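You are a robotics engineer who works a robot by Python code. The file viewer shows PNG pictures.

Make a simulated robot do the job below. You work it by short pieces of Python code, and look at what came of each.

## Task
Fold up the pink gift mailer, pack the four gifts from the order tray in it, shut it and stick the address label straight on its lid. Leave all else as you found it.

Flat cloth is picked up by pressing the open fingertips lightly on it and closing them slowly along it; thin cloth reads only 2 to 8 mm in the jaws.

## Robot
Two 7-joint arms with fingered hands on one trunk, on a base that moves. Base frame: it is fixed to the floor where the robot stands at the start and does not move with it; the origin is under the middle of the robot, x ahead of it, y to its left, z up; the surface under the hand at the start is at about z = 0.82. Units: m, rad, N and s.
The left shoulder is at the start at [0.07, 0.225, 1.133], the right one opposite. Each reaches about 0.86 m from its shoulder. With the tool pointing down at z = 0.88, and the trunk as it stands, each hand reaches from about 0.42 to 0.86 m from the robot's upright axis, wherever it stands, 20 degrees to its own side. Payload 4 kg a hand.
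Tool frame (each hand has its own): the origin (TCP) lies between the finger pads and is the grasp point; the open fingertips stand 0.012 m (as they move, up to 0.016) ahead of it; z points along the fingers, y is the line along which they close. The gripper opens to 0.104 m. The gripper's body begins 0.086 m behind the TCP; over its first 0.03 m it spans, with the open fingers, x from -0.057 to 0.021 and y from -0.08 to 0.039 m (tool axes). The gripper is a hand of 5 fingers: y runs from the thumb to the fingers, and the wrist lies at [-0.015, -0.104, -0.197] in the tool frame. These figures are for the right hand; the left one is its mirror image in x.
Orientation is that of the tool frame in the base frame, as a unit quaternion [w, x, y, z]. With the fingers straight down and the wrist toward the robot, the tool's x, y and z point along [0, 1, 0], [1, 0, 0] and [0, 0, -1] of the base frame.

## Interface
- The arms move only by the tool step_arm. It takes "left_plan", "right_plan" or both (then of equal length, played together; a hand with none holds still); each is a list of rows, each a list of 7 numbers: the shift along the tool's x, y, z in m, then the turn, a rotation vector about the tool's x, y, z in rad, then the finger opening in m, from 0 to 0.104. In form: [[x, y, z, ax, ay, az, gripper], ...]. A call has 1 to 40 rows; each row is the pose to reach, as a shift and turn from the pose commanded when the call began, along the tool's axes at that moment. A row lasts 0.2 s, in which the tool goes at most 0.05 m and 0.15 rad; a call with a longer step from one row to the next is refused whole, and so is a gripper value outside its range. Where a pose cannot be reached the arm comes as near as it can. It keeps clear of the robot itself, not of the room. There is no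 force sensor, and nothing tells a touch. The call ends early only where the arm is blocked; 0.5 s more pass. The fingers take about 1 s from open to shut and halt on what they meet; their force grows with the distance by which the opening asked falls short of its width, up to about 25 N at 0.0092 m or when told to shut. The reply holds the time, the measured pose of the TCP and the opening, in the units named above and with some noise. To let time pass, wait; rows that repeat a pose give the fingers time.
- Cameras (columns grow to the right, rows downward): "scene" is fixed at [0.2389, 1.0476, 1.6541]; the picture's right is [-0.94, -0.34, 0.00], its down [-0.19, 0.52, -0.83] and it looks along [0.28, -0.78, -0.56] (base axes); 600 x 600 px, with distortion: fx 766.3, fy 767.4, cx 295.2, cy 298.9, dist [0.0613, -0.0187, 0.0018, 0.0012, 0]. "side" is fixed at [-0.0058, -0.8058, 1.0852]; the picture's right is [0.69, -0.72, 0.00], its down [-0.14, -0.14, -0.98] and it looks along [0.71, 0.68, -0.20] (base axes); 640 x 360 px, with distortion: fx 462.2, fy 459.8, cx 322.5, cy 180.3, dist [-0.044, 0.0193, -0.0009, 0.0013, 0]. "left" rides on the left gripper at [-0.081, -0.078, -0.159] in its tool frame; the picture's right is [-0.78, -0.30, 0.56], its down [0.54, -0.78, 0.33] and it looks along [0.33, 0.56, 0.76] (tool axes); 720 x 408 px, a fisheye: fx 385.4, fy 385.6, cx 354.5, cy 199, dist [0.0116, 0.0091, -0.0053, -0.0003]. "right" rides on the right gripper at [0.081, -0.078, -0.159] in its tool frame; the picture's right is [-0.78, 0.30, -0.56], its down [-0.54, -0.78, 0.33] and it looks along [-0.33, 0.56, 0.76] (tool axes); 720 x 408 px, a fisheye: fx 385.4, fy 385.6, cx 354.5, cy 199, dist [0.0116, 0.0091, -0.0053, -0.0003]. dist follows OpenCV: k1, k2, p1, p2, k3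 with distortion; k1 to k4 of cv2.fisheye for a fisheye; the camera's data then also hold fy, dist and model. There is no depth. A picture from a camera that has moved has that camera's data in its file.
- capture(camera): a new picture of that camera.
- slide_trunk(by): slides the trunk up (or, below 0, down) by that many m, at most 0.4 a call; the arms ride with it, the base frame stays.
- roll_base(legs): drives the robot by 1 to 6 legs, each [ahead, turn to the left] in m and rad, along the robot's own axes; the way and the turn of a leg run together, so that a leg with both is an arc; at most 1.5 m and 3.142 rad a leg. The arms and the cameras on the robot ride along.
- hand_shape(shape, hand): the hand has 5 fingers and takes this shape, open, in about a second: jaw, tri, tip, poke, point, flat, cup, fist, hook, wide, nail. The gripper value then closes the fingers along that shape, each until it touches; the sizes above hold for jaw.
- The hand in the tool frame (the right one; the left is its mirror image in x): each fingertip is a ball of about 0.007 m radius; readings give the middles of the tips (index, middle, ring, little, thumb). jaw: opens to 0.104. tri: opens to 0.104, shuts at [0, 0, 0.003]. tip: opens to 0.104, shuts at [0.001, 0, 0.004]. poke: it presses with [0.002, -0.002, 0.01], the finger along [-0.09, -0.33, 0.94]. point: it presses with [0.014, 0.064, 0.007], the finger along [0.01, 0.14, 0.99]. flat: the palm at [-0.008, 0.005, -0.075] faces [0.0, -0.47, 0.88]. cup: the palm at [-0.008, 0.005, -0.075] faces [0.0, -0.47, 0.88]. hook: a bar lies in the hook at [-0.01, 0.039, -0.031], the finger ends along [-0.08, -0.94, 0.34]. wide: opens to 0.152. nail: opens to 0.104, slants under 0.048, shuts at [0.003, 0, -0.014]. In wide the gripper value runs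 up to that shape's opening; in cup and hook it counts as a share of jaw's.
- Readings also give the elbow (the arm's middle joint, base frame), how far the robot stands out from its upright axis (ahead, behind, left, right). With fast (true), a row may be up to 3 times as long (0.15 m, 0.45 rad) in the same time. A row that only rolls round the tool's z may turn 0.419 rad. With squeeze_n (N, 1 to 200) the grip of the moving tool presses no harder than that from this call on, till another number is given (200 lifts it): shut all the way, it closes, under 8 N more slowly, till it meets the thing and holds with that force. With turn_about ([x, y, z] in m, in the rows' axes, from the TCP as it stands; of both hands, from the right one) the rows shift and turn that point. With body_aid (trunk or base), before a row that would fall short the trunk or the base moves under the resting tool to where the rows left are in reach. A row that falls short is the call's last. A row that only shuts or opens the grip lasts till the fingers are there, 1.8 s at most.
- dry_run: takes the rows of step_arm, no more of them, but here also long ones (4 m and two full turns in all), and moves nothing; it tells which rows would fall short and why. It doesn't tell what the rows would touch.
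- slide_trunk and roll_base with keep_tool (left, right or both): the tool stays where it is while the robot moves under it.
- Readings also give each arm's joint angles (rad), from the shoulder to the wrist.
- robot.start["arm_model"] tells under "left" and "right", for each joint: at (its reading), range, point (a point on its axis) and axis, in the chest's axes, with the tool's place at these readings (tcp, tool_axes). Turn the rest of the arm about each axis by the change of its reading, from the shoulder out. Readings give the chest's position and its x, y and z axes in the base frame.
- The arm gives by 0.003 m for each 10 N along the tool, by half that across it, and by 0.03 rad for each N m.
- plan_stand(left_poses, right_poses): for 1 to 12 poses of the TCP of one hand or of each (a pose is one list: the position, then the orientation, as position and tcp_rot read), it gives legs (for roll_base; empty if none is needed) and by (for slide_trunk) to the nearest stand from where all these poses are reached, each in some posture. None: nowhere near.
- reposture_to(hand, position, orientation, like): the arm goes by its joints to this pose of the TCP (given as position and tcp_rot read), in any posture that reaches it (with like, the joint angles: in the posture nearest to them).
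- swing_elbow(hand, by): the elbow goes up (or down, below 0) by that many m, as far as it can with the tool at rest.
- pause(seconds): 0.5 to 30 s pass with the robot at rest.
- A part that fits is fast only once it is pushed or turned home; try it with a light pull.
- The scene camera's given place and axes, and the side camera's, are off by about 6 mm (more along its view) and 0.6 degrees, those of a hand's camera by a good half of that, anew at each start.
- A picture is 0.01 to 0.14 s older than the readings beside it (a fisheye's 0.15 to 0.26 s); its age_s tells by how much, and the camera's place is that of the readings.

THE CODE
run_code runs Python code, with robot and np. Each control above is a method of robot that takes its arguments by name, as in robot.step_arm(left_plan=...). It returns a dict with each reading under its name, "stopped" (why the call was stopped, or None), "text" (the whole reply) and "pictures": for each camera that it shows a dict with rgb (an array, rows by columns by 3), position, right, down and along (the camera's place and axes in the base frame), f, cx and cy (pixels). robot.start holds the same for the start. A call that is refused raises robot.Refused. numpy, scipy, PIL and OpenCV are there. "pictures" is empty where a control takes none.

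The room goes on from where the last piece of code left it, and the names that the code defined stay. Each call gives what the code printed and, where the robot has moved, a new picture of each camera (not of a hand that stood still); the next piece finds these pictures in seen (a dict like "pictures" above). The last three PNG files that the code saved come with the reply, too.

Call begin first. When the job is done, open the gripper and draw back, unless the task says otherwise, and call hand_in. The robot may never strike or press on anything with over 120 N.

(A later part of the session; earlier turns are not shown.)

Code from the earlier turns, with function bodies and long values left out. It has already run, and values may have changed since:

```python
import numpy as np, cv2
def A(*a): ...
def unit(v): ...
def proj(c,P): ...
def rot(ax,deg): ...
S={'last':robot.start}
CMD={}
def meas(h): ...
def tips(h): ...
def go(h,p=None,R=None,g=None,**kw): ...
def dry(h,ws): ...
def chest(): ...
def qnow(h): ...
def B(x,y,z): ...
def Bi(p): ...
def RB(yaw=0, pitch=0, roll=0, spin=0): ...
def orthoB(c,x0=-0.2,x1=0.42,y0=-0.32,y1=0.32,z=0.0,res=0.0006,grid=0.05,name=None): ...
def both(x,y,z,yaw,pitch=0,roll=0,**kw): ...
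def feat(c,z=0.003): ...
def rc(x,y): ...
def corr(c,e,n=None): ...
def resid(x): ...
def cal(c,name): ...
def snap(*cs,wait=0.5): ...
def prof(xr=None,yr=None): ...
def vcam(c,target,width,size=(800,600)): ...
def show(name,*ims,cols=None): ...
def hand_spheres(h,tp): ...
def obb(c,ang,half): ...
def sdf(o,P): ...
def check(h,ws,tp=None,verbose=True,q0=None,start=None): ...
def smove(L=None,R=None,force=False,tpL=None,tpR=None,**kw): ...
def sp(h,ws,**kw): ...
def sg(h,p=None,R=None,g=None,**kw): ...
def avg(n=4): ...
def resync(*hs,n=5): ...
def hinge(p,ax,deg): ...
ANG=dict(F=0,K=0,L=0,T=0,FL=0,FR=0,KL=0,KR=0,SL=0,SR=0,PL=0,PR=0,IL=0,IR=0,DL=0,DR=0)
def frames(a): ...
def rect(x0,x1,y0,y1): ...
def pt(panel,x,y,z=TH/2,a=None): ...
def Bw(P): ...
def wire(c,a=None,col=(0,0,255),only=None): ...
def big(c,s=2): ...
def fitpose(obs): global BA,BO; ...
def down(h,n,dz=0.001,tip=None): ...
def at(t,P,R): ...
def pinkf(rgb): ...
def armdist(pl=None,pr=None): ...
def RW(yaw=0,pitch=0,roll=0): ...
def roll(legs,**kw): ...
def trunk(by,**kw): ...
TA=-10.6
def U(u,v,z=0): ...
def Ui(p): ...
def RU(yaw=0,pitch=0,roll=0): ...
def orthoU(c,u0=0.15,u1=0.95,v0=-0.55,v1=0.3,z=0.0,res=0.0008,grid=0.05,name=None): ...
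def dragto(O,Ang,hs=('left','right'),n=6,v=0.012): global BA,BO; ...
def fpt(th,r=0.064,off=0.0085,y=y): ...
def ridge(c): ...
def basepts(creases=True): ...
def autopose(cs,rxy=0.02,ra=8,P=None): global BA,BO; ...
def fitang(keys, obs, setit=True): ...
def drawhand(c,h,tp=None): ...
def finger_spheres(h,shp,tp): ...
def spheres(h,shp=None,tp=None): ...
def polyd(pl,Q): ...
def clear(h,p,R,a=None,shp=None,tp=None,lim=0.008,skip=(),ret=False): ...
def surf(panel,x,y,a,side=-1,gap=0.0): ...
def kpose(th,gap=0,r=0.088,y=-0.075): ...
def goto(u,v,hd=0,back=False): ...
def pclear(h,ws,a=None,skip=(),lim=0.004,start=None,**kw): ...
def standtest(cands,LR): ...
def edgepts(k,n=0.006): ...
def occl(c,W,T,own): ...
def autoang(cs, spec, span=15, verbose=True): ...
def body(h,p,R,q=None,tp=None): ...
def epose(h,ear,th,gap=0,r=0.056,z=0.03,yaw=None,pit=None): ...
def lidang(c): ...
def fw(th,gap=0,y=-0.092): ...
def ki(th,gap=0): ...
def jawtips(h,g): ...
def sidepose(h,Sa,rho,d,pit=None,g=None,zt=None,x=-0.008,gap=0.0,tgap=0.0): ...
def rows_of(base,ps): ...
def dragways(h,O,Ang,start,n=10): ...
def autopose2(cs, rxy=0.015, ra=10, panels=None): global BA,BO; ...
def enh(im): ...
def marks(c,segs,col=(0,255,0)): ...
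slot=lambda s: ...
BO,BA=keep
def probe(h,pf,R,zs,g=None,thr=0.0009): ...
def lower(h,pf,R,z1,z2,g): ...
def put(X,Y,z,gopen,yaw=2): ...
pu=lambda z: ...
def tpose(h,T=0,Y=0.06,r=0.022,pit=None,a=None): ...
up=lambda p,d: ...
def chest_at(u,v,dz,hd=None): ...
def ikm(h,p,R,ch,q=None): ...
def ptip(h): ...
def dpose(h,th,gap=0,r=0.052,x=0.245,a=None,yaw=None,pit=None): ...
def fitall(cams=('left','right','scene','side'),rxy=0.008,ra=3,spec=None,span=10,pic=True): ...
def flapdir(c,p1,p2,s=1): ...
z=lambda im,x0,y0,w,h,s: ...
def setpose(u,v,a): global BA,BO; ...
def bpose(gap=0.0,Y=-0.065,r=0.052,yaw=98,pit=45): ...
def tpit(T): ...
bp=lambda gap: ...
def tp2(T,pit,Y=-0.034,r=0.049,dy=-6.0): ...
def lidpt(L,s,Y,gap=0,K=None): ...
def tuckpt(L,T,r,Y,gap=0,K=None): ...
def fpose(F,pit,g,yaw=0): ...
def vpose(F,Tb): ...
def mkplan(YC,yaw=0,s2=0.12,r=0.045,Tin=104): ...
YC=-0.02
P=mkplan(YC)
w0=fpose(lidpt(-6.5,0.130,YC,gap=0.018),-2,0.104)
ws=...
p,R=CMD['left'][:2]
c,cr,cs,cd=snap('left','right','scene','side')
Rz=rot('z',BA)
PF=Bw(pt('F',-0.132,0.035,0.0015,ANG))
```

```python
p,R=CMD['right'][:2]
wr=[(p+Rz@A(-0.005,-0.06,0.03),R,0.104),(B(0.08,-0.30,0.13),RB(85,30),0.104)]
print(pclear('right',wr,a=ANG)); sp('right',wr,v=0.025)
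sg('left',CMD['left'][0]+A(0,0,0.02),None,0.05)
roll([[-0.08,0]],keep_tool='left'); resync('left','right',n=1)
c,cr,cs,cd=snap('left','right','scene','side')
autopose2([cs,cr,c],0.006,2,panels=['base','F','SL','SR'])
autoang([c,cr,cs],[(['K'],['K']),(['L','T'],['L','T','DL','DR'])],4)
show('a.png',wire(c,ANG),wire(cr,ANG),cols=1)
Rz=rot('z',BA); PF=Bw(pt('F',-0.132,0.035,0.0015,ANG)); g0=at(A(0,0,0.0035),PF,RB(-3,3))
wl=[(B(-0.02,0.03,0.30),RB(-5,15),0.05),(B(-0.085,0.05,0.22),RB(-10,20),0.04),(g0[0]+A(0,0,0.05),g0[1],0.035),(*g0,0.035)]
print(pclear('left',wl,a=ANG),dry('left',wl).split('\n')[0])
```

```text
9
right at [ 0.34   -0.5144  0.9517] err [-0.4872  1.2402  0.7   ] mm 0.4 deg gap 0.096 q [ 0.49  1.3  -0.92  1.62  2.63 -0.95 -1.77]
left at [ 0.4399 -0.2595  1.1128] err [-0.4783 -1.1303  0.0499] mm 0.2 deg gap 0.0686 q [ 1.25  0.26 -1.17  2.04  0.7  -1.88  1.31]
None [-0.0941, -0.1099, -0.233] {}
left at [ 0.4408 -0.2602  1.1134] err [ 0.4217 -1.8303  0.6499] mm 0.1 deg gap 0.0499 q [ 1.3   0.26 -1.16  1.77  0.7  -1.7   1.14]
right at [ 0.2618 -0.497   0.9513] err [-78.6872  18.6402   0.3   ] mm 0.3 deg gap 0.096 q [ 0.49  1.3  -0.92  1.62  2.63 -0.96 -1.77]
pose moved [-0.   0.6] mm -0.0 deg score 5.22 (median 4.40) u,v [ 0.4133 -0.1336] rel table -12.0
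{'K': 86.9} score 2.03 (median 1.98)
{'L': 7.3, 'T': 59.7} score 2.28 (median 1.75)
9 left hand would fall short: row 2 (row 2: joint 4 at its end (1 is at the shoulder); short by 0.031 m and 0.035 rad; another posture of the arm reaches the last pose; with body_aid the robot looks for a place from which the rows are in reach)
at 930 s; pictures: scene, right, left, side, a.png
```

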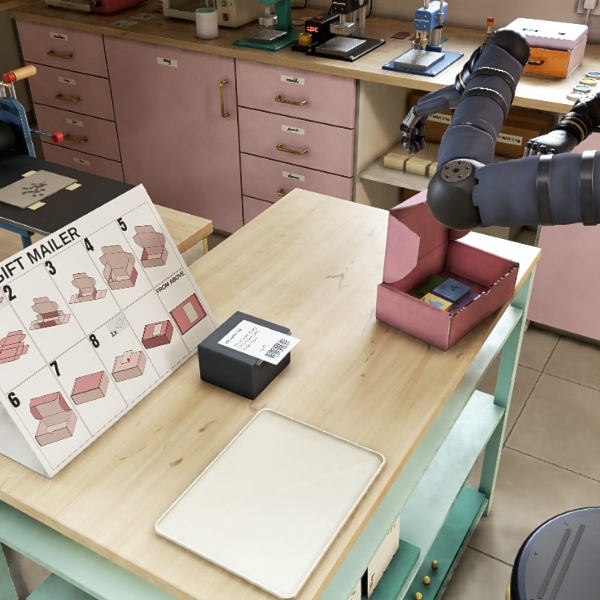

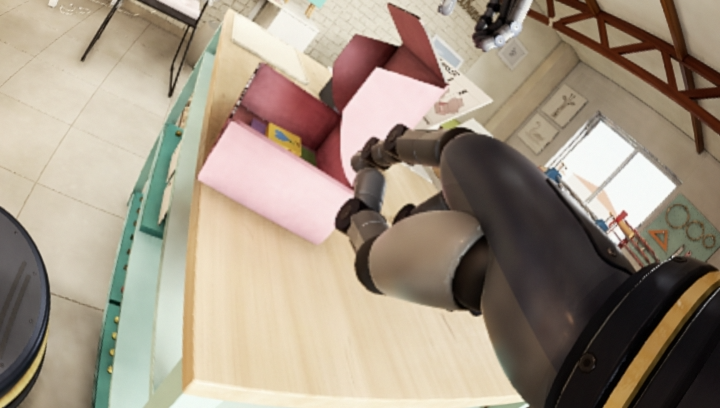

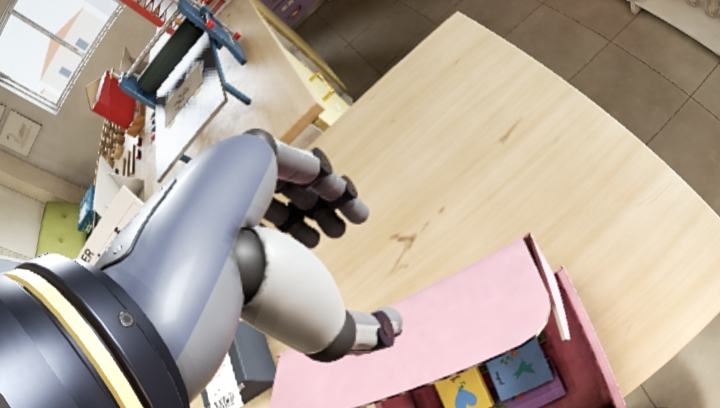

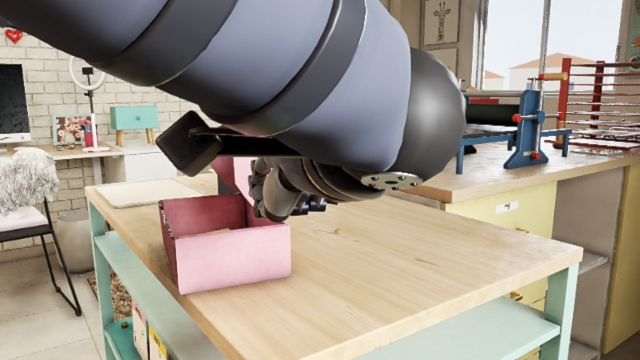

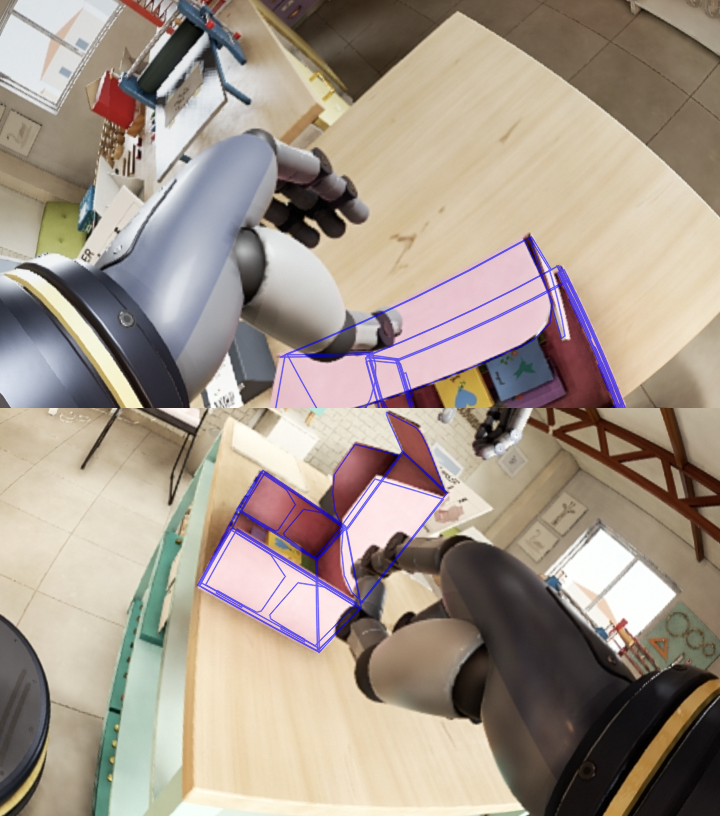

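```python
print(CMD['right'][0]-meas('right')[0])
wl=[(B(-0.0,0.0,0.295),RB(-2,3),0.035),(B(-0.055,0.02,0.265),RB(-3,2),0.035),(B(-0.07,0.035,0.17),RB(-3,3),0.035),(g0[0]+A(0,0,0.04),g0[1],0.035),(*g0,0.035)]
d=pclear('left',wl,a=ANG); t=dry('left',wl).split('\n')[0]; print(d,t)
assert d>3 and t.startswith('every')
sp('left',wl,v=0.025)
c=snap('left')[0]; show('a.png',wire(c,ANG)); print(Bi(tips('left')))
```

```text
[ 0.0001  0.     -0.0001]
9 every row is in reach
left at [ 0.3211 -0.1436  0.8788] err [-1.4554  1.2458 -2.6614] mm 0.2 deg gap 0.0356 q [ 0.77  0.66 -1.47  2.17  0.16 -1.38  1.32]
[[-0.0568  0.0278  0.0553]
 [-0.0557  0.0457  0.055 ]
 [-0.0544  0.0612  0.0599]
 [-0.0518  0.0767  0.0719]
 [-0.105   0.0367  0.0536]]
at 934 s; pictures: scene, left, side, a.png
```

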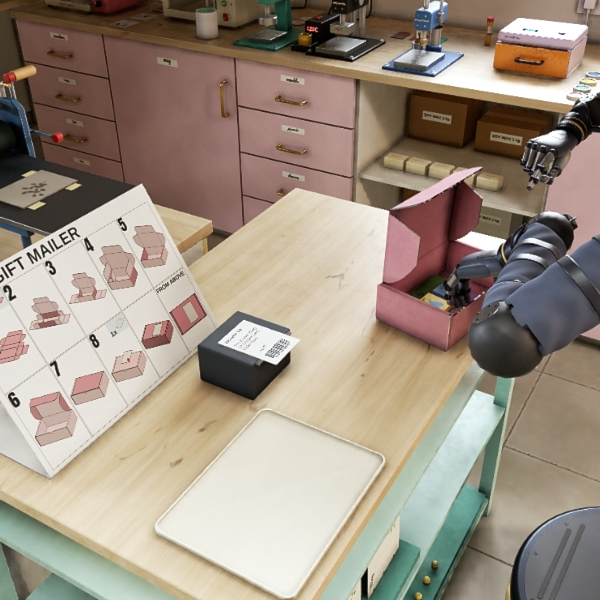

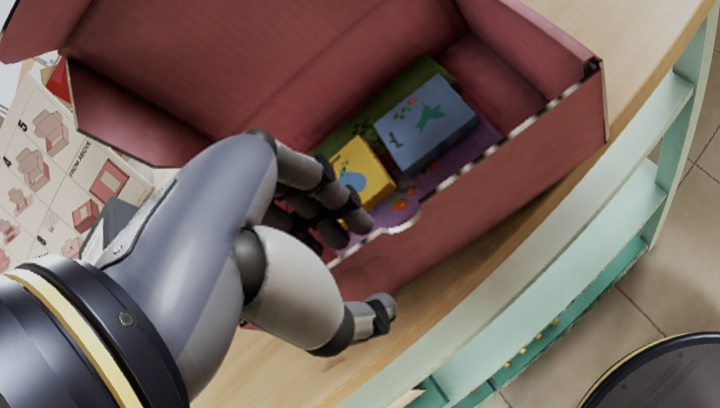

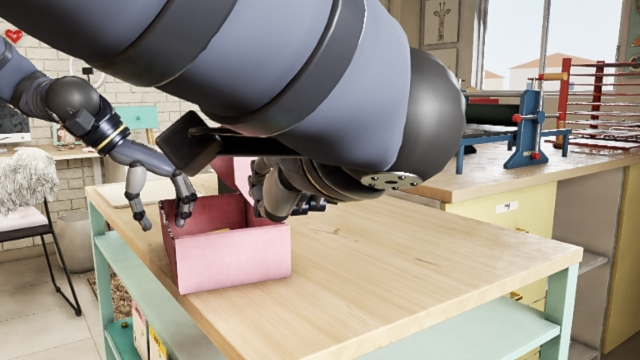

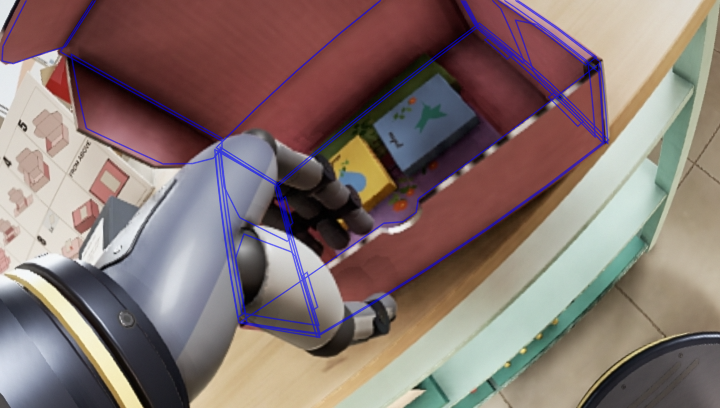

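```python
go('left',None,None,0.013); go('left',None,None,0.0,squeeze_n=20); S['last']=robot.pause(seconds=0.5)
def carry(h,targets,**kw):
    p,R,g=CMD[h]; pl=rot('z',-BA)@(p-BO); Rl=rot('z',-BA)@R; ws=[]
    for (u,v,a) in targets:
        Q=rot('z',TA+a); ws.append((U(u,v,0)+Q@pl,Q@Rl,g))
    sp(h,ws,**kw); setpose(*targets[-1])
carry('left',[(0.435,-0.125,-10),(0.462,-0.098,-7)],v=0.006,w=0.03)
go('left',None,None,0.013); go('left',None,None,0.035,squeeze_n=200)
p,R=CMD['left'][:2]
sp('left',[(p+A(0,0,0.05),R,0.035),(B(-0.08,0.03,0.17),RB(-3,8),0.035)],v=0.02)
c,cr,cs,cd=snap('left','right','scene','side')
autopose2([cs,cr,c],0.02,7,panels=['base','F','SL','SR'])
autoang([c,cr,cs],[(['K'],['K']),(['L','T'],['L','T','DL','DR'])],4)
show('a.png',wire(c,ANG),wire(cr,ANG),cols=1)
```

```text
left at [ 0.3211 -0.1437  0.8791] err [-1.4554  1.1458 -2.3614] mm 0.2 deg gap 0.013 q [ 0.77  0.66 -1.47  2.17  0.16 -1.38  1.32]
left at [ 0.3216 -0.144   0.8793] err [-0.9554  0.8458 -2.1614] mm 0.2 deg gap 0.0002 q [ 0.77  0.66 -1.47  2.17  0.16 -1.38  1.32]
left at [ 0.3703 -0.1233  0.8814] err [-1.435   0.8701 -0.0614] mm 0.2 deg gap 0.0002 q [ 0.8   0.7  -1.42  2.08  0.22 -1.31  1.32]
left at [ 0.3703 -0.1234  0.8815] err [-1.435   0.7701  0.0386] mm 0.4 deg gap 0.015 q [ 0.8   0.7  -1.42  2.08  0.22 -1.32  1.32]
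left at [ 0.3703 -0.1233  0.8815] err [-1.435   0.8701  0.0386] mm 0.4 deg gap 0.0358 q [ 0.8   0.7  -1.42  2.08  0.22 -1.32  1.32]
left at [ 0.3681 -0.1287  0.9902] err [-0.8047 -0.1721 -0.8   ] mm 0.1 deg gap 0.036 q [ 0.94  0.72 -1.31  2.3   0.34 -1.53  1.29]
pose moved [-0.7  2.8] mm 1.6 deg score 7.04 (median 3.93) u,v [ 0.4617 -0.0951] rel table -5.4
{'K': 86.8} score 1.54 (median 1.47)
{'L': 6.6, 'T': 59.3} score 2.10 (median 1.69)
at 944 s; pictures: scene, left, side, a.png
```

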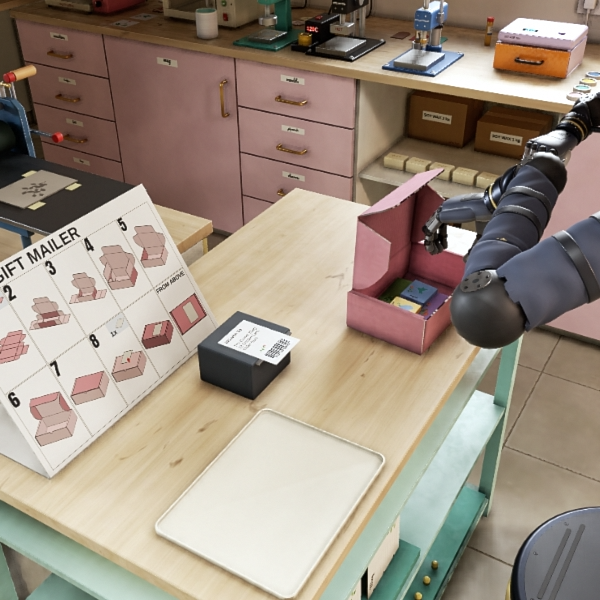

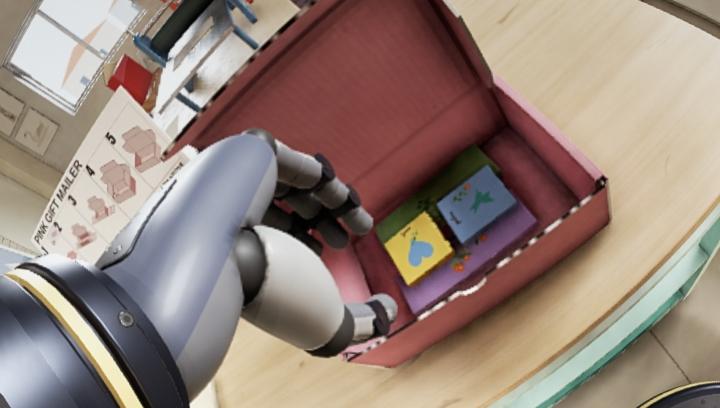

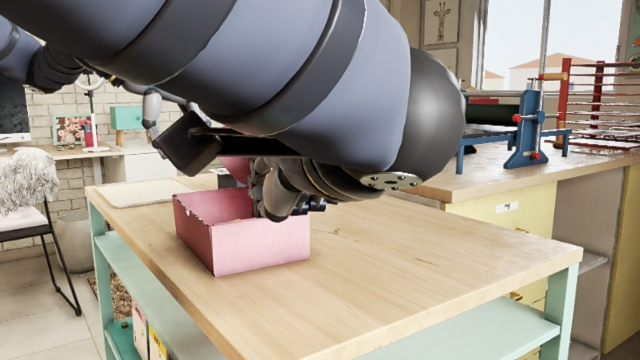

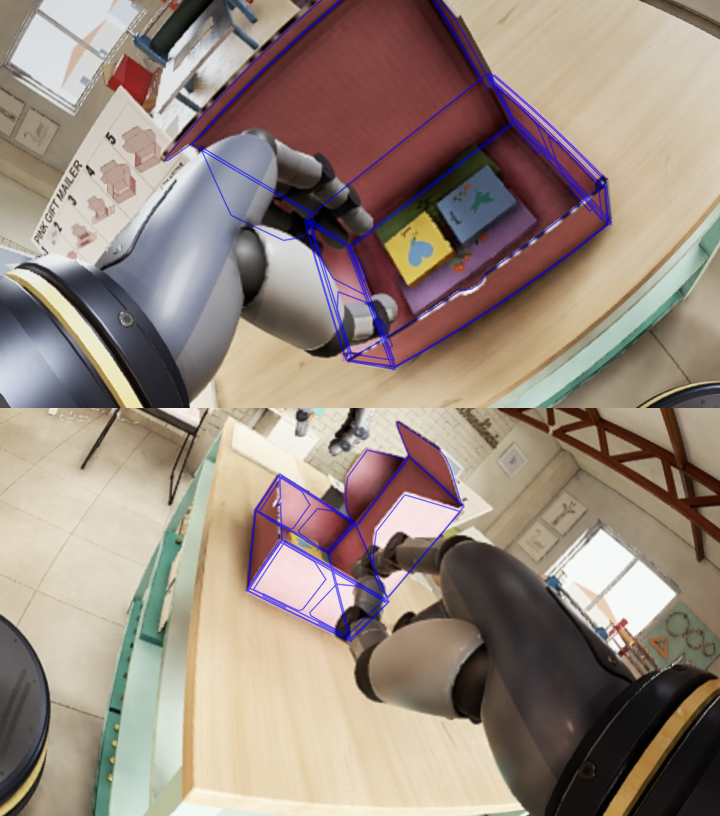

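```python
YC=-0.045
def thpose(Tb,pit,g):
    R=RB(0,pit); tp=jawtips('left',g)
    return (Bw(Tb)-R@A(0,tp[4][1]+0.001*g/0.104,0.0025),R,g)
GV=0.047
def tpath(L,T,r,pit,gap=0,K=None,g=None): return thpose(tuckpt(L,T,r,YC,gap=gap,K=K),pit,g or GV)
SCH=[(7,59,0.055,14),(16,70,0.052,14),(24,82,0.050,14),(30,93,0.048,15),(37,101,0.046,17),(45,104,0.045,23),(55,104,0.045,33),(62,104,0.045,39),(67,104,0.045,43),(70,104,0.045,45)]
for L,T,r,pit in SCH:
    w_=tpath(L,T,r,pit,K=87.5); aa={**ANG,'L':L,'T':T,'K':87.5}
    print(L,T,'tip',np.round(pt('T',0.367,0,0.0,aa)[[0,2]],4),clear('left',w_[0],w_[1],aa,tp=jawtips('left',GV),lim=0.02))
Rz=rot('z',BA)
bp=lambda gap: bpose(gap,Y=-0.06,r=0.050,yaw=102,pit=37)
wr=[(bp(0.012)[0]+Rz@A(-0.02,-0.10,0.06),RB(92,30),0.104),(bp(0.012)[0]+Rz@A(0,-0.07,0.01),bp(0)[1],0.104),(*bp(0.012),0.104),(*bp(0.002),0.104)]
Lp=[(tpath(7,59,0.055,14)[0]+A(0,0,0.03),RB(0,14))]+[tpath(*s_)[:2] for s_ in SCH]+[fpose(lidpt(L,0.125,YC,K=88),pit,0.08)[:2] for L,pit in [(72,15),(80,12),(90,12)]]
print(Ui(chest()[0]))
standtest([(dz,du,-0.05*du) for du in (0.06,0.08) for dz in (0,-0.03,-0.06)],{'left':Lp,'right':[w[:2] for w in wr]})
```

```text
7 59 tip [0.0085 0.2555] [(-0.3, 'T', 'tip4')]
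16 70 tip [-0.0217  0.2295] [(-0.2, 'T', 'tip4')]
24 82 tip [-0.0405  0.1999] [(-0.1, 'T', 'tip4'), (5.3, 'L', 'tip1')]
30 93 tip [-0.0476  0.1748] [(0.1, 'T', 'tip4'), (2.9, 'L', 'tip1')]
37 101 tip [-0.0526  0.1514] [(0.2, 'T', 'tip4'), (3.0, 'L', 'tip1')]
45 104 tip [-0.059   0.1302] [(0.2, 'T', 'tip4'), (3.3, 'L', 'tip1')]
55 104 tip [-0.0662  0.1053] [(0.2, 'T', 'tip4'), (3.3, 'L', 'tip1')]
62 104 tip [-0.0687  0.0872] [(0.2, 'T', 'tip4'), (2.9, 'L', 'tip1')]
67 104 tip [-0.0691  0.0743] [(0.2, 'T', 'tip4'), (2.5, 'L', 'tip1'), (13.6, 'F', 'tip4')]
70 104 tip [-0.0688  0.0665] [(0.2, 'T', 'tip4'), (2.1, 'L', 'tip1'), (5.9, 'F', 'tip4')]
[-0.0767 -0.1276  0.4569]
(0, 0.06, -0.003)  left err 0.000 margin 0.23 elbowz 0.13 right err 0.085 margin 0.02 elbowz 0.25
(-0.03, 0.06, -0.003)  left err 0.000 margin 0.20 elbowz 0.10 right err 0.012 margin 0.09 elbowz 0.22
(-0.06, 0.06, -0.003)  left err 0.000 margin 0.13 elbowz 0.07 right err 0.000 margin 0.17 elbowz 0.20
(0, 0.08, -0.004)  left err 0.000 margin 0.18 elbowz 0.13 right err 0.019 margin 0.02 elbowz 0.24
(-0.03, 0.08, -0.004)  left err 0.000 margin 0.14 elbowz 0.10 right err 0.000 margin 0.31 elbowz 0.21
(-0.06, 0.08, -0.004)  left err 0.000 margin 0.06 elbowz 0.07 right err 0.000 margin 0.36 elbowz 0.18
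at 944 s; pictures: none, as the robot has not moved
```

```python
ANG.update(K=86.8,L=6.8,T=59.5)
w0=tpath(6.8,59.5,0.055,14,gap=0.0)
wl=[(B(-0.065,0.0,0.26),RB(-3,8),0.04),(B(-0.03,-0.03,0.30),RB(0,10),GV),(w0[0]+A(0,0,0.035),w0[1],GV)]
d=pclear('left',wl,a=ANG); t=dry('left',wl).split('\n')[0]; print(d,t)
assert d>3 and t.startswith('every')
sp('left',wl,v=0.025)
print(Bi(tips('right')[0]))
roll([[0.08,0]],keep_tool='left'); resync('left','right',n=1)
trunk(-0.02,keep_tool='left'); resync('left','right',n=1)
bp=lambda gap: bpose(gap,Y=-0.06,r=0.050,yaw=100,pit=31)
wr=[(bp(0.012)[0]+Rz@A(-0.02,-0.10,0.06),RB(92,30),0.104),(bp(0.012)[0]+Rz@A(0,-0.07,0.01),bp(0)[1],0.104),(*bp(0.012),0.104),(*bp(0.002),0.104)]
print(pclear('right',wr,a=ANG),clear('right',*bp(0.0),ANG),dry('right',wr).split('\n')[0])
print(dry('left',[tpath(*s_) for s_ in SCH]+[fpose(lidpt(L,0.125,YC,K=88),pit,0.08) for L,pit in [(72,15),(80,12),(90,12)]]).split('\n')[0])
```

```text
9 every row is in reach
left at [ 0.4765 -0.2362  1.122 ] err [-0.9     0.7929 -0.5918] mm 0.1 deg gap 0.0468 q [ 1.28  0.35 -1.2   1.85  0.5  -1.62  1.19]
[-0.0826 -0.2981  0.1618]
None [-0.0204, -0.1345, -0.231] {}
left at [ 0.4766 -0.2365  1.1219] err [-0.8     0.4929 -0.6918] mm 0.1 deg gap 0.0468 q [ 1.25  0.36 -1.21  2.12  0.49 -1.83  1.32]
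right at [ 0.339  -0.5156  0.9518] err [ 77.2 -18.6   0.5] mm 0.2 deg gap 0.096 q [ 0.49  1.31 -0.92  1.62  2.63 -0.96 -1.77]
None [-0.0215, -0.1287, 1.2585] {}
left at [ 0.4755 -0.2367  1.1217] err [-1.1 -0.2 -0.2] mm 0.0 deg gap 0.0468 q [ 1.28  0.35 -1.18  2.12  0.53 -1.86  1.31]
right at [ 0.3391 -0.5148  0.932 ] err [  0.1   0.8 -19.8] mm 0.0 deg gap 0.096 q [ 0.48  1.3  -0.91  1.62  2.62 -0.96 -1.77]
right near: [(('K', 'tip0'), (2.3, 3))]
2.3 [(0.3, 'K', 'tip0'), (2.5, 'L', 'f0b'), (5.2, 'KR', 'thb')] every row is in reach
every row is in reach
at 951 s; pictures: scene, right, left, side
```

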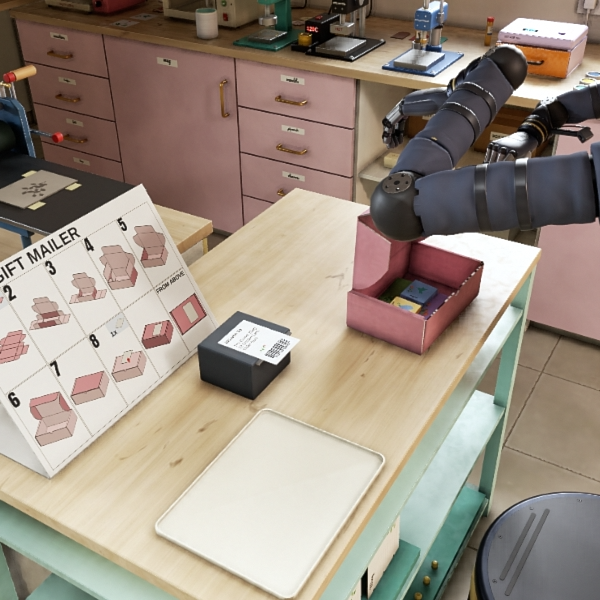

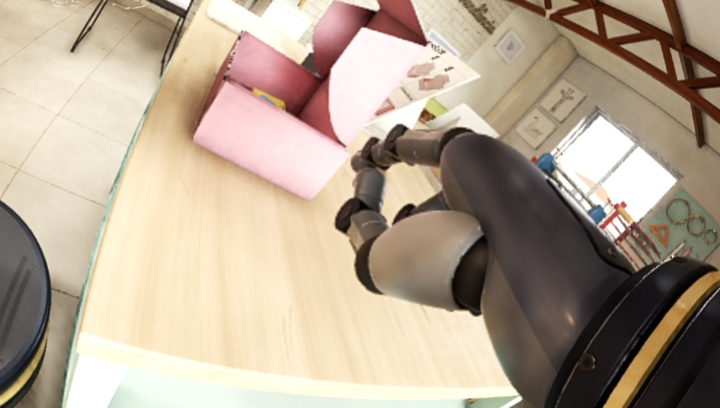

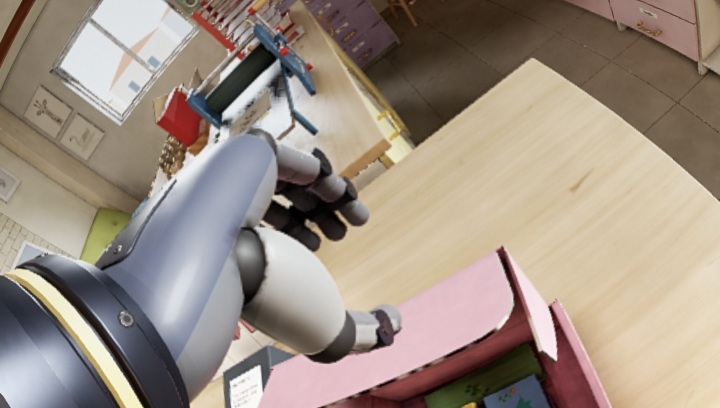

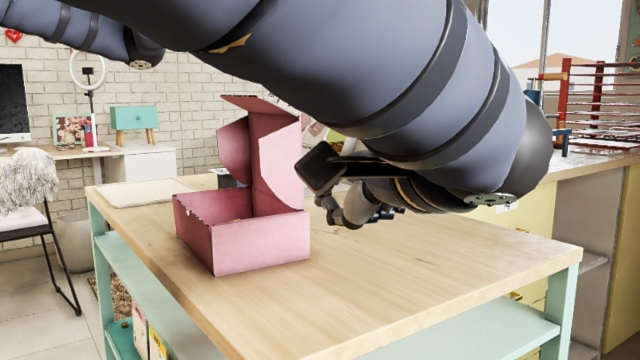

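```python
sp('right',wr[:2]); sp('right',wr[2:],v=0.012)
S['last']=robot.pause(seconds=0.5); e=meas('right')[0]-bp(0.0015)[0]; print(e)
go('right',CMD['right'][0]-e*0.8,quiet=True); print(Bi(tips('right')[0]))
sp('left',[tpath(6.8,59.5,0.055,14,gap=0.006)],v=0.012)
S['last']=robot.pause(seconds=0.5); print(Bi(tips('left')[4]),tuckpt(6.8,59.5,0.055,YC,gap=0.006))
ws=[tpath(6.8,59.5,0.055,14)]+[tpath(*s_,K=87) for s_ in SCH[1:5]]
sp('left',ws,v=0.007,w=0.05)
ANG.update(L=37,T=101,K=87)
c,cr,cs,cd=snap('left','right','scene','side')
autopose2([cs,cr,c],0.006,2,panels=['base','F','SL','SR'])
autoang([c,cs],[(['L','T'],['L','T','DL','DR'])],8)
show('a.png',wire(c,ANG),wire(cr,ANG),cols=1); show('b.png',z(wire(cs,ANG),300,130,240,240,3),z(cs['rgb'],300,130,240,240,3))
print(Bi(tips('left')), tuckpt(ANG['L'],ANG['T'],0.046,YC))
```

```text
right at [ 0.5043 -0.3852  0.8487] err [-0.0406 -0.1585 -1.863 ] mm 0.2 deg gap 0.096 q [ 0.92  0.41 -1.06  0.63  2.27 -1.42 -1.89]
right at [ 0.5148 -0.3139  0.8399] err [ 0.7667  1.1006 -1.2212] mm 0.2 deg gap 0.096 q [ 0.9   0.35 -1.11  0.72  2.26 -1.27 -1.82]
[ 0.0015  0.0013 -0.0012]
[ 0.0896 -0.0618  0.0524]
left at [ 0.4813 -0.2386  1.093 ] err [ 1.2905 -0.859   0.0574] mm 0.1 deg gap 0.0468 q [ 1.23  0.37 -1.22  2.11  0.47 -1.81  1.32]
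[ 0.0306 -0.0456  0.2607] [ 0.0289 -0.045   0.262 ]
left at [ 0.4095 -0.2183  1.0068] err [-2.705   0.0028  1.7214] mm 0.6 deg gap 0.0475 q [ 1.05  0.4  -1.46  2.3   0.17 -1.86  1.49]
pose moved [-0.9 -0.3] mm -0.4 deg score 4.91 (median 3.61) u,v [ 0.4607 -0.0953] rel table -5.8
{'L': 37.6, 'T': 85.6} score 2.33 (median 1.44)
[[ 0.0168 -0.0514  0.1898]
 [ 0.0176 -0.0349  0.1895]
 [ 0.0167 -0.0185  0.194 ]
 [ 0.0138 -0.0035  0.2071]
 [-0.0433 -0.0458  0.1741]] [-0.0479 -0.045   0.1825]
at 963 s; pictures: scene, right, left, side, a.png, b.png
```

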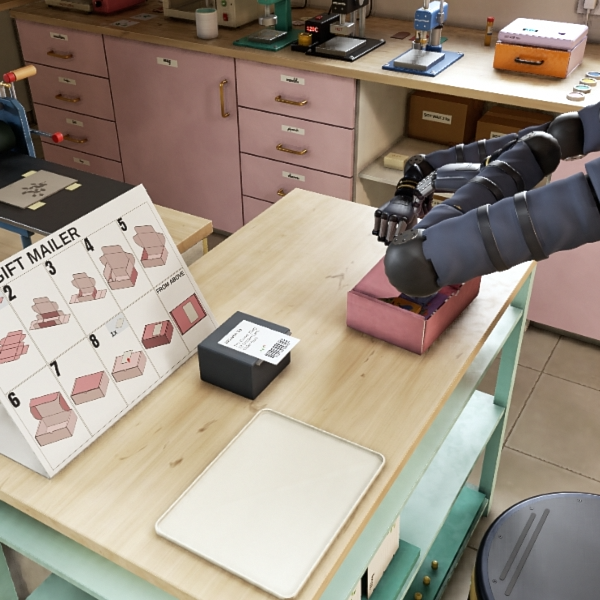

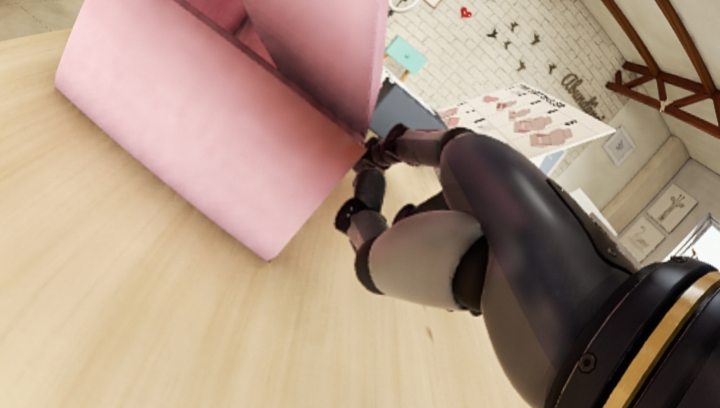

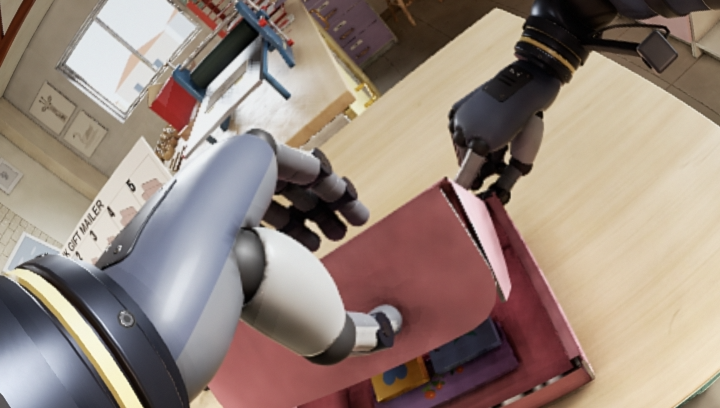

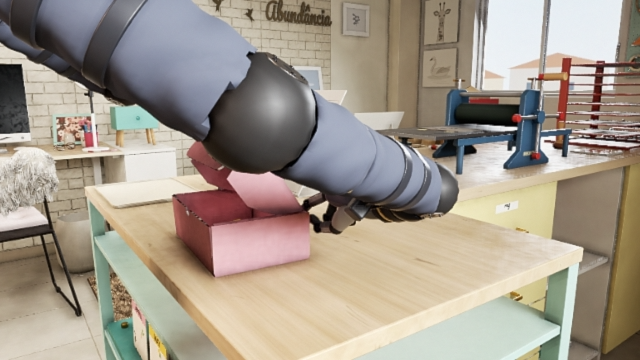

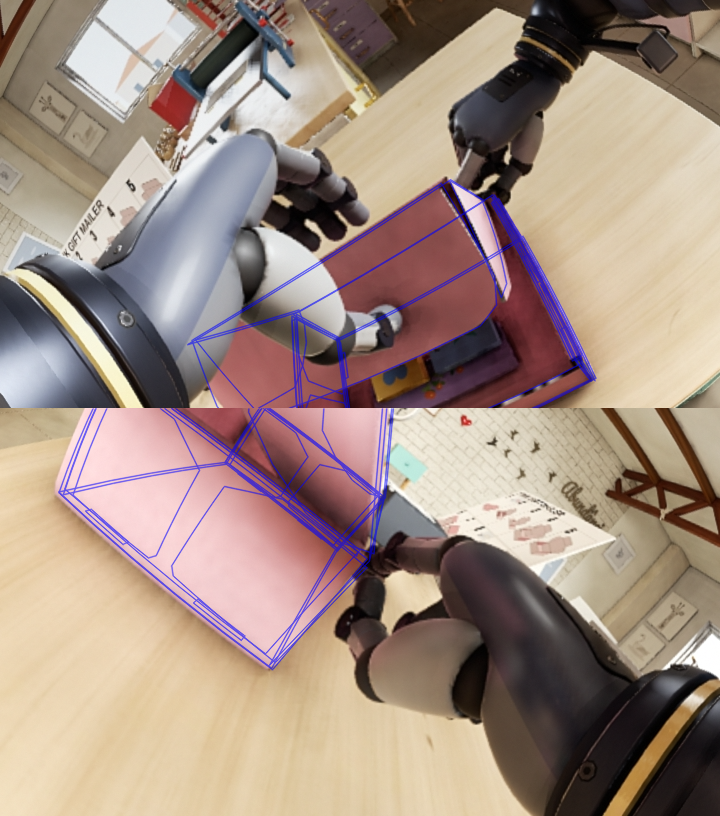

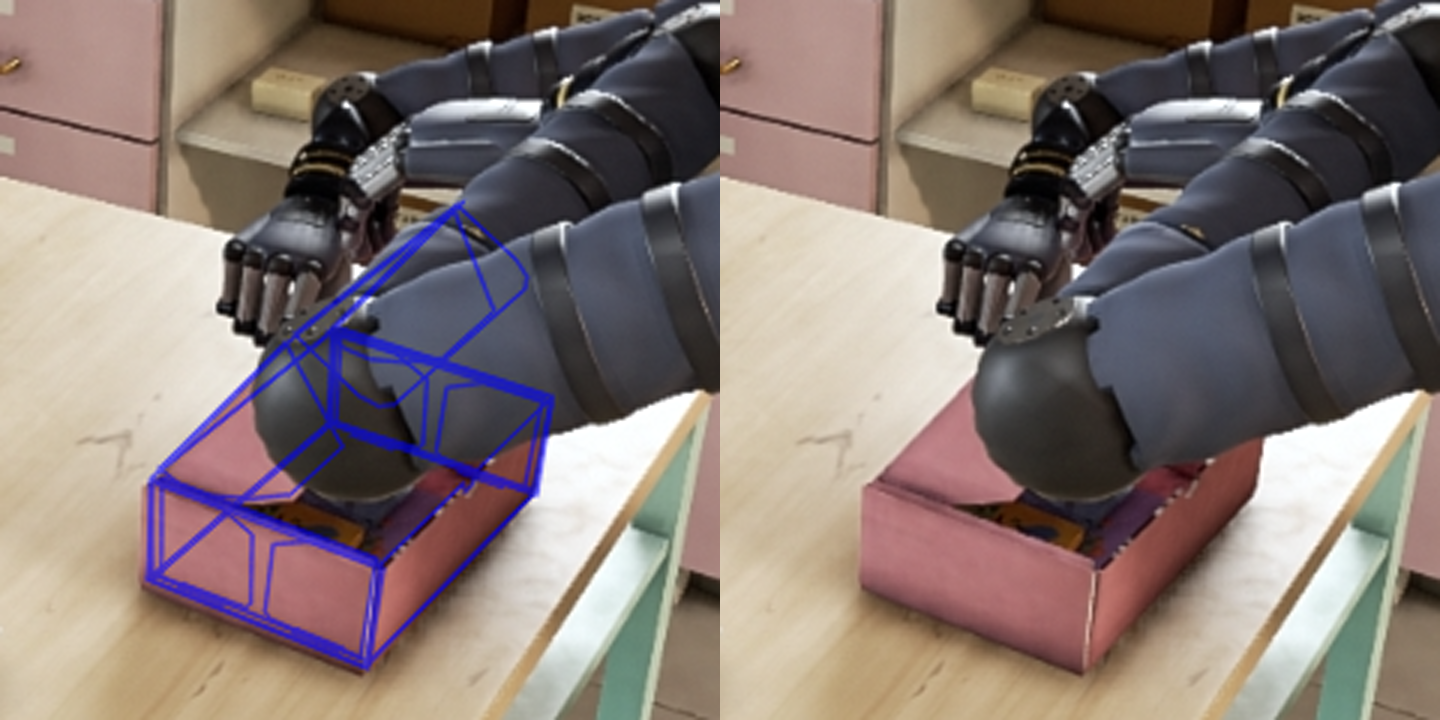

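```python
def thumbfit(L,K,Tb):
    best=None
    for T in np.arange(60,125,0.25):
        a=tuckpt(L,T,0.0,YC,K=K); b=tuckpt(L,T,0.067,YC,K=K); d=unit((b-a)[[0,2]]); w=(Tb-a)[[0,2]]
        e=abs(d[0]*w[1]-d[1]*w[0])
        if best is None or e<best[0]: best=(e,T,float(d@w))
    return best[1:]
Tb=Bi(tips('left')[4])
for K in (87,89):
  for L in (34,36,38,40,42): print(K,L,thumbfit(L,K,Tb), np.round(proj(c,Bw(pt('L',0.2996,-0.1064,0.0,{**ANG,'L':L,'K':K}))),1))
ims=[z(cd['rgb'],160,130,170,110,4)]
for L,T in [(37,101),(39,96),(41,92)]:
    ims.append(z(wire(cd,{**ANG,'L':L,'T':T},only=['T','DL','DR','F','SR']),160,130,170,110,4))
show('a.png',*ims,cols=2)
show('b.png',z(c['rgb'],380,160,240,248,4))
```

```text
87 34 (np.float64(99.5), 0.05492038444356225) [437.  158.1]
87 36 (np.float64(98.25), 0.04969169691615525) [442.4 166.9]
87 38 (np.float64(97.25), 0.04441123956910849) [448.  175.9]
87 40 (np.float64(96.0), 0.03915459764982272) [453.7 185. ]
87 42 (np.float64(94.75), 0.033886521813974425) [459.5 194.3]
89 34 (np.float64(100.5), 0.04749601745903882) [444. 170.]
89 36 (np.float64(99.75), 0.04221062878485678) [449.7 179.2]
89 38 (np.float64(99.0), 0.03691280520698473) [455.4 188.4]
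89 40 (np.float64(98.25), 0.03160448440677258) [461.3 197.9]
89 42 (np.float64(97.5), 0.026287607850053348) [467.1 207.4]
at 963 s; pictures: a.png, b.png
```

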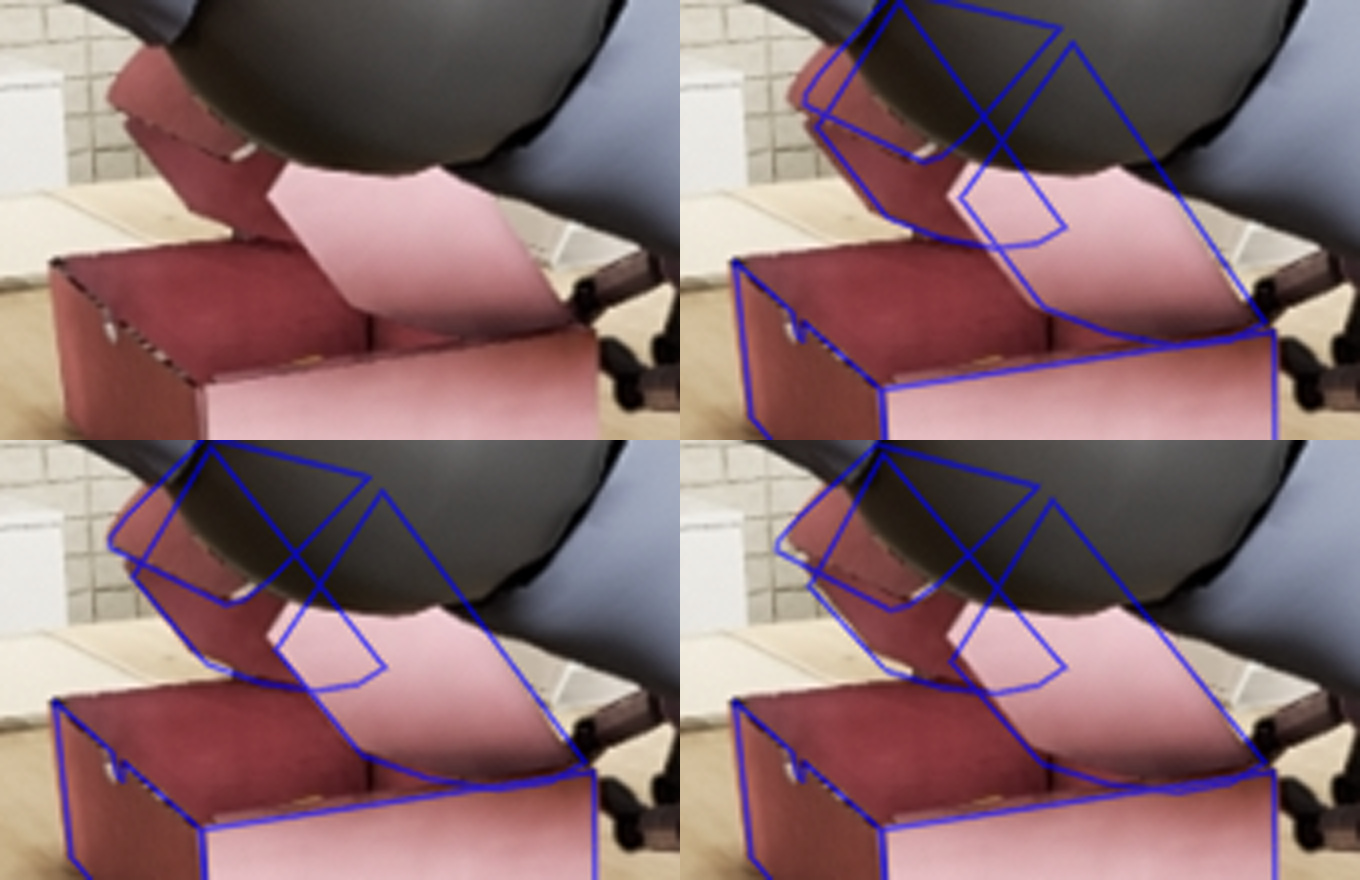

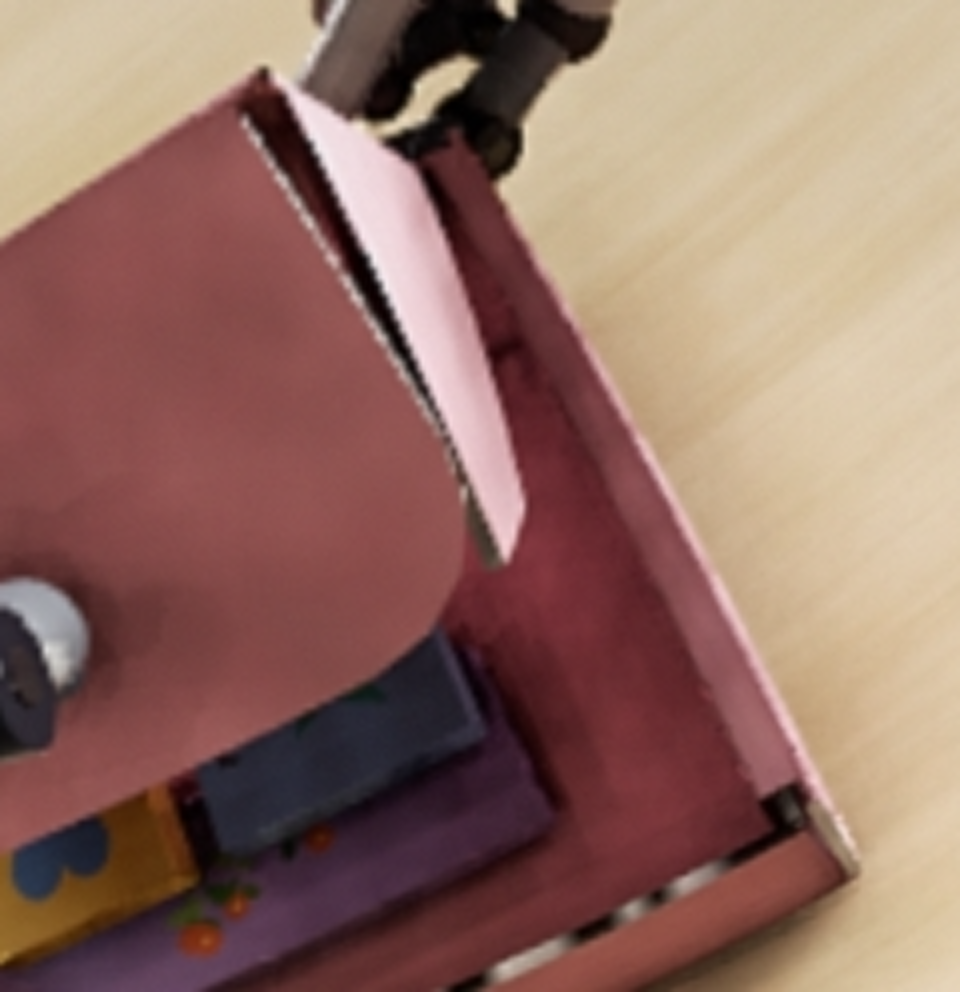

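```python
ANG.update(K=89.3,L=35.5,T=100)
E=meas('left')[0]-CMD['left'][0]; print(E)
def tpc(L,T,r,pit,g=None,gap=0):
    w_=tpath(L,T,r,pit,g=g,gap=gap); return (w_[0]-E,w_[1],w_[2])
SC2=[(40,103,0.043,19),(46,105,0.043,24),(52,105,0.043,30),(57,105,0.043,35)]
for L,T,r,pit in SC2+[(62,105,0.043,39),(66,105,0.043,43),(69,105,0.043,46)]:
    w_=tpath(L,T,r,pit); aa={**ANG,'L':L,'T':T}
    print(L,T,'tip',np.round(pt('T',0.367,0,0.0,aa)[[0,2]],4),clear('left',w_[0],w_[1],aa,tp=jawtips('left',GV),lim=0.02))
sp('left',[tpc(*s_) for s_ in SC2],v=0.006,w=0.04)
ANG.update(L=57,T=105)
c,cr,cs,cd=snap('left','right','scene','side')
autopose2([cs,cr,c],0.004,1.5,panels=['base','F','SL','SR'])
Tb=Bi(tips('left')[4]); print(Tb,Bi(tips('left')[:2]))
for L in (55,57,59,61): print(L,thumbfit(L,89.3,Tb), np.round(proj(c,Bw(pt('L',0.2996,-0.1064,0.0,{**ANG,'L':L}))),1))
show('a.png',z(cd['rgb'],160,150,170,110,4),z(wire(cd,ANG,only=['T','DL','DR','F','SR']),160,150,170,110,4))
show('b.png',z(c['rgb'],360,140,280,268,3),z(wire(c,ANG,only=['T','L','F','SR']),360,140,280,268,3))
```

```text
[-0.0024 -0.0002  0.0013]
40 103 tip [-0.059   0.1386] [(0.2, 'T', 'tip4'), (4.9, 'L', 'tip1')]
46 105 tip [-0.0628  0.1228] [(0.2, 'T', 'tip4'), (4.6, 'L', 'tip1')]
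52 105 tip [-0.0669  0.1079] [(0.2, 'T', 'tip4'), (4.6, 'L', 'tip1')]
57 105 tip [-0.0691  0.0952] [(0.2, 'T', 'tip4'), (4.6, 'L', 'tip1')]
62 105 tip [-0.0702  0.0823] [(0.2, 'T', 'tip4'), (4.1, 'L', 'tip1')]
66 105 tip [-0.0702  0.072 ] [(0.2, 'T', 'tip4'), (4.1, 'L', 'tip1'), (12.8, 'F', 'tip4')]
69 105 tip [-0.0698  0.0643] [(0.2, 'T', 'tip4'), (4.1, 'L', 'tip1'), (5.0, 'F', 'tip4')]
left at [ 0.3819 -0.2094  0.9621] err [-1.0325 -0.4058  2.0365] mm 0.4 deg gap 0.0481 q [ 0.94  0.4  -1.83  2.29 -0.44 -1.9   1.65]
pose moved [1.4 0.1] mm 0.3 deg score 5.26 (median 4.29) u,v [ 0.4621 -0.0953] rel table -5.4
[-0.0678 -0.0442  0.1196] [[-0.0154 -0.0521  0.1556]
 [-0.0155 -0.0346  0.1545]]
55 (np.float64(105.75), 0.04905844492664208) [439.3 161.3]
57 (np.float64(105.5), 0.04381044028563664) [445.4 170.6]
59 (np.float64(105.5), 0.03852090130987013) [451.5 180.2]
61 (np.float64(105.75), 0.0331957348820285) [457.7 189.9]
at 967 s; pictures: scene, left, side, a.png, b.png
```

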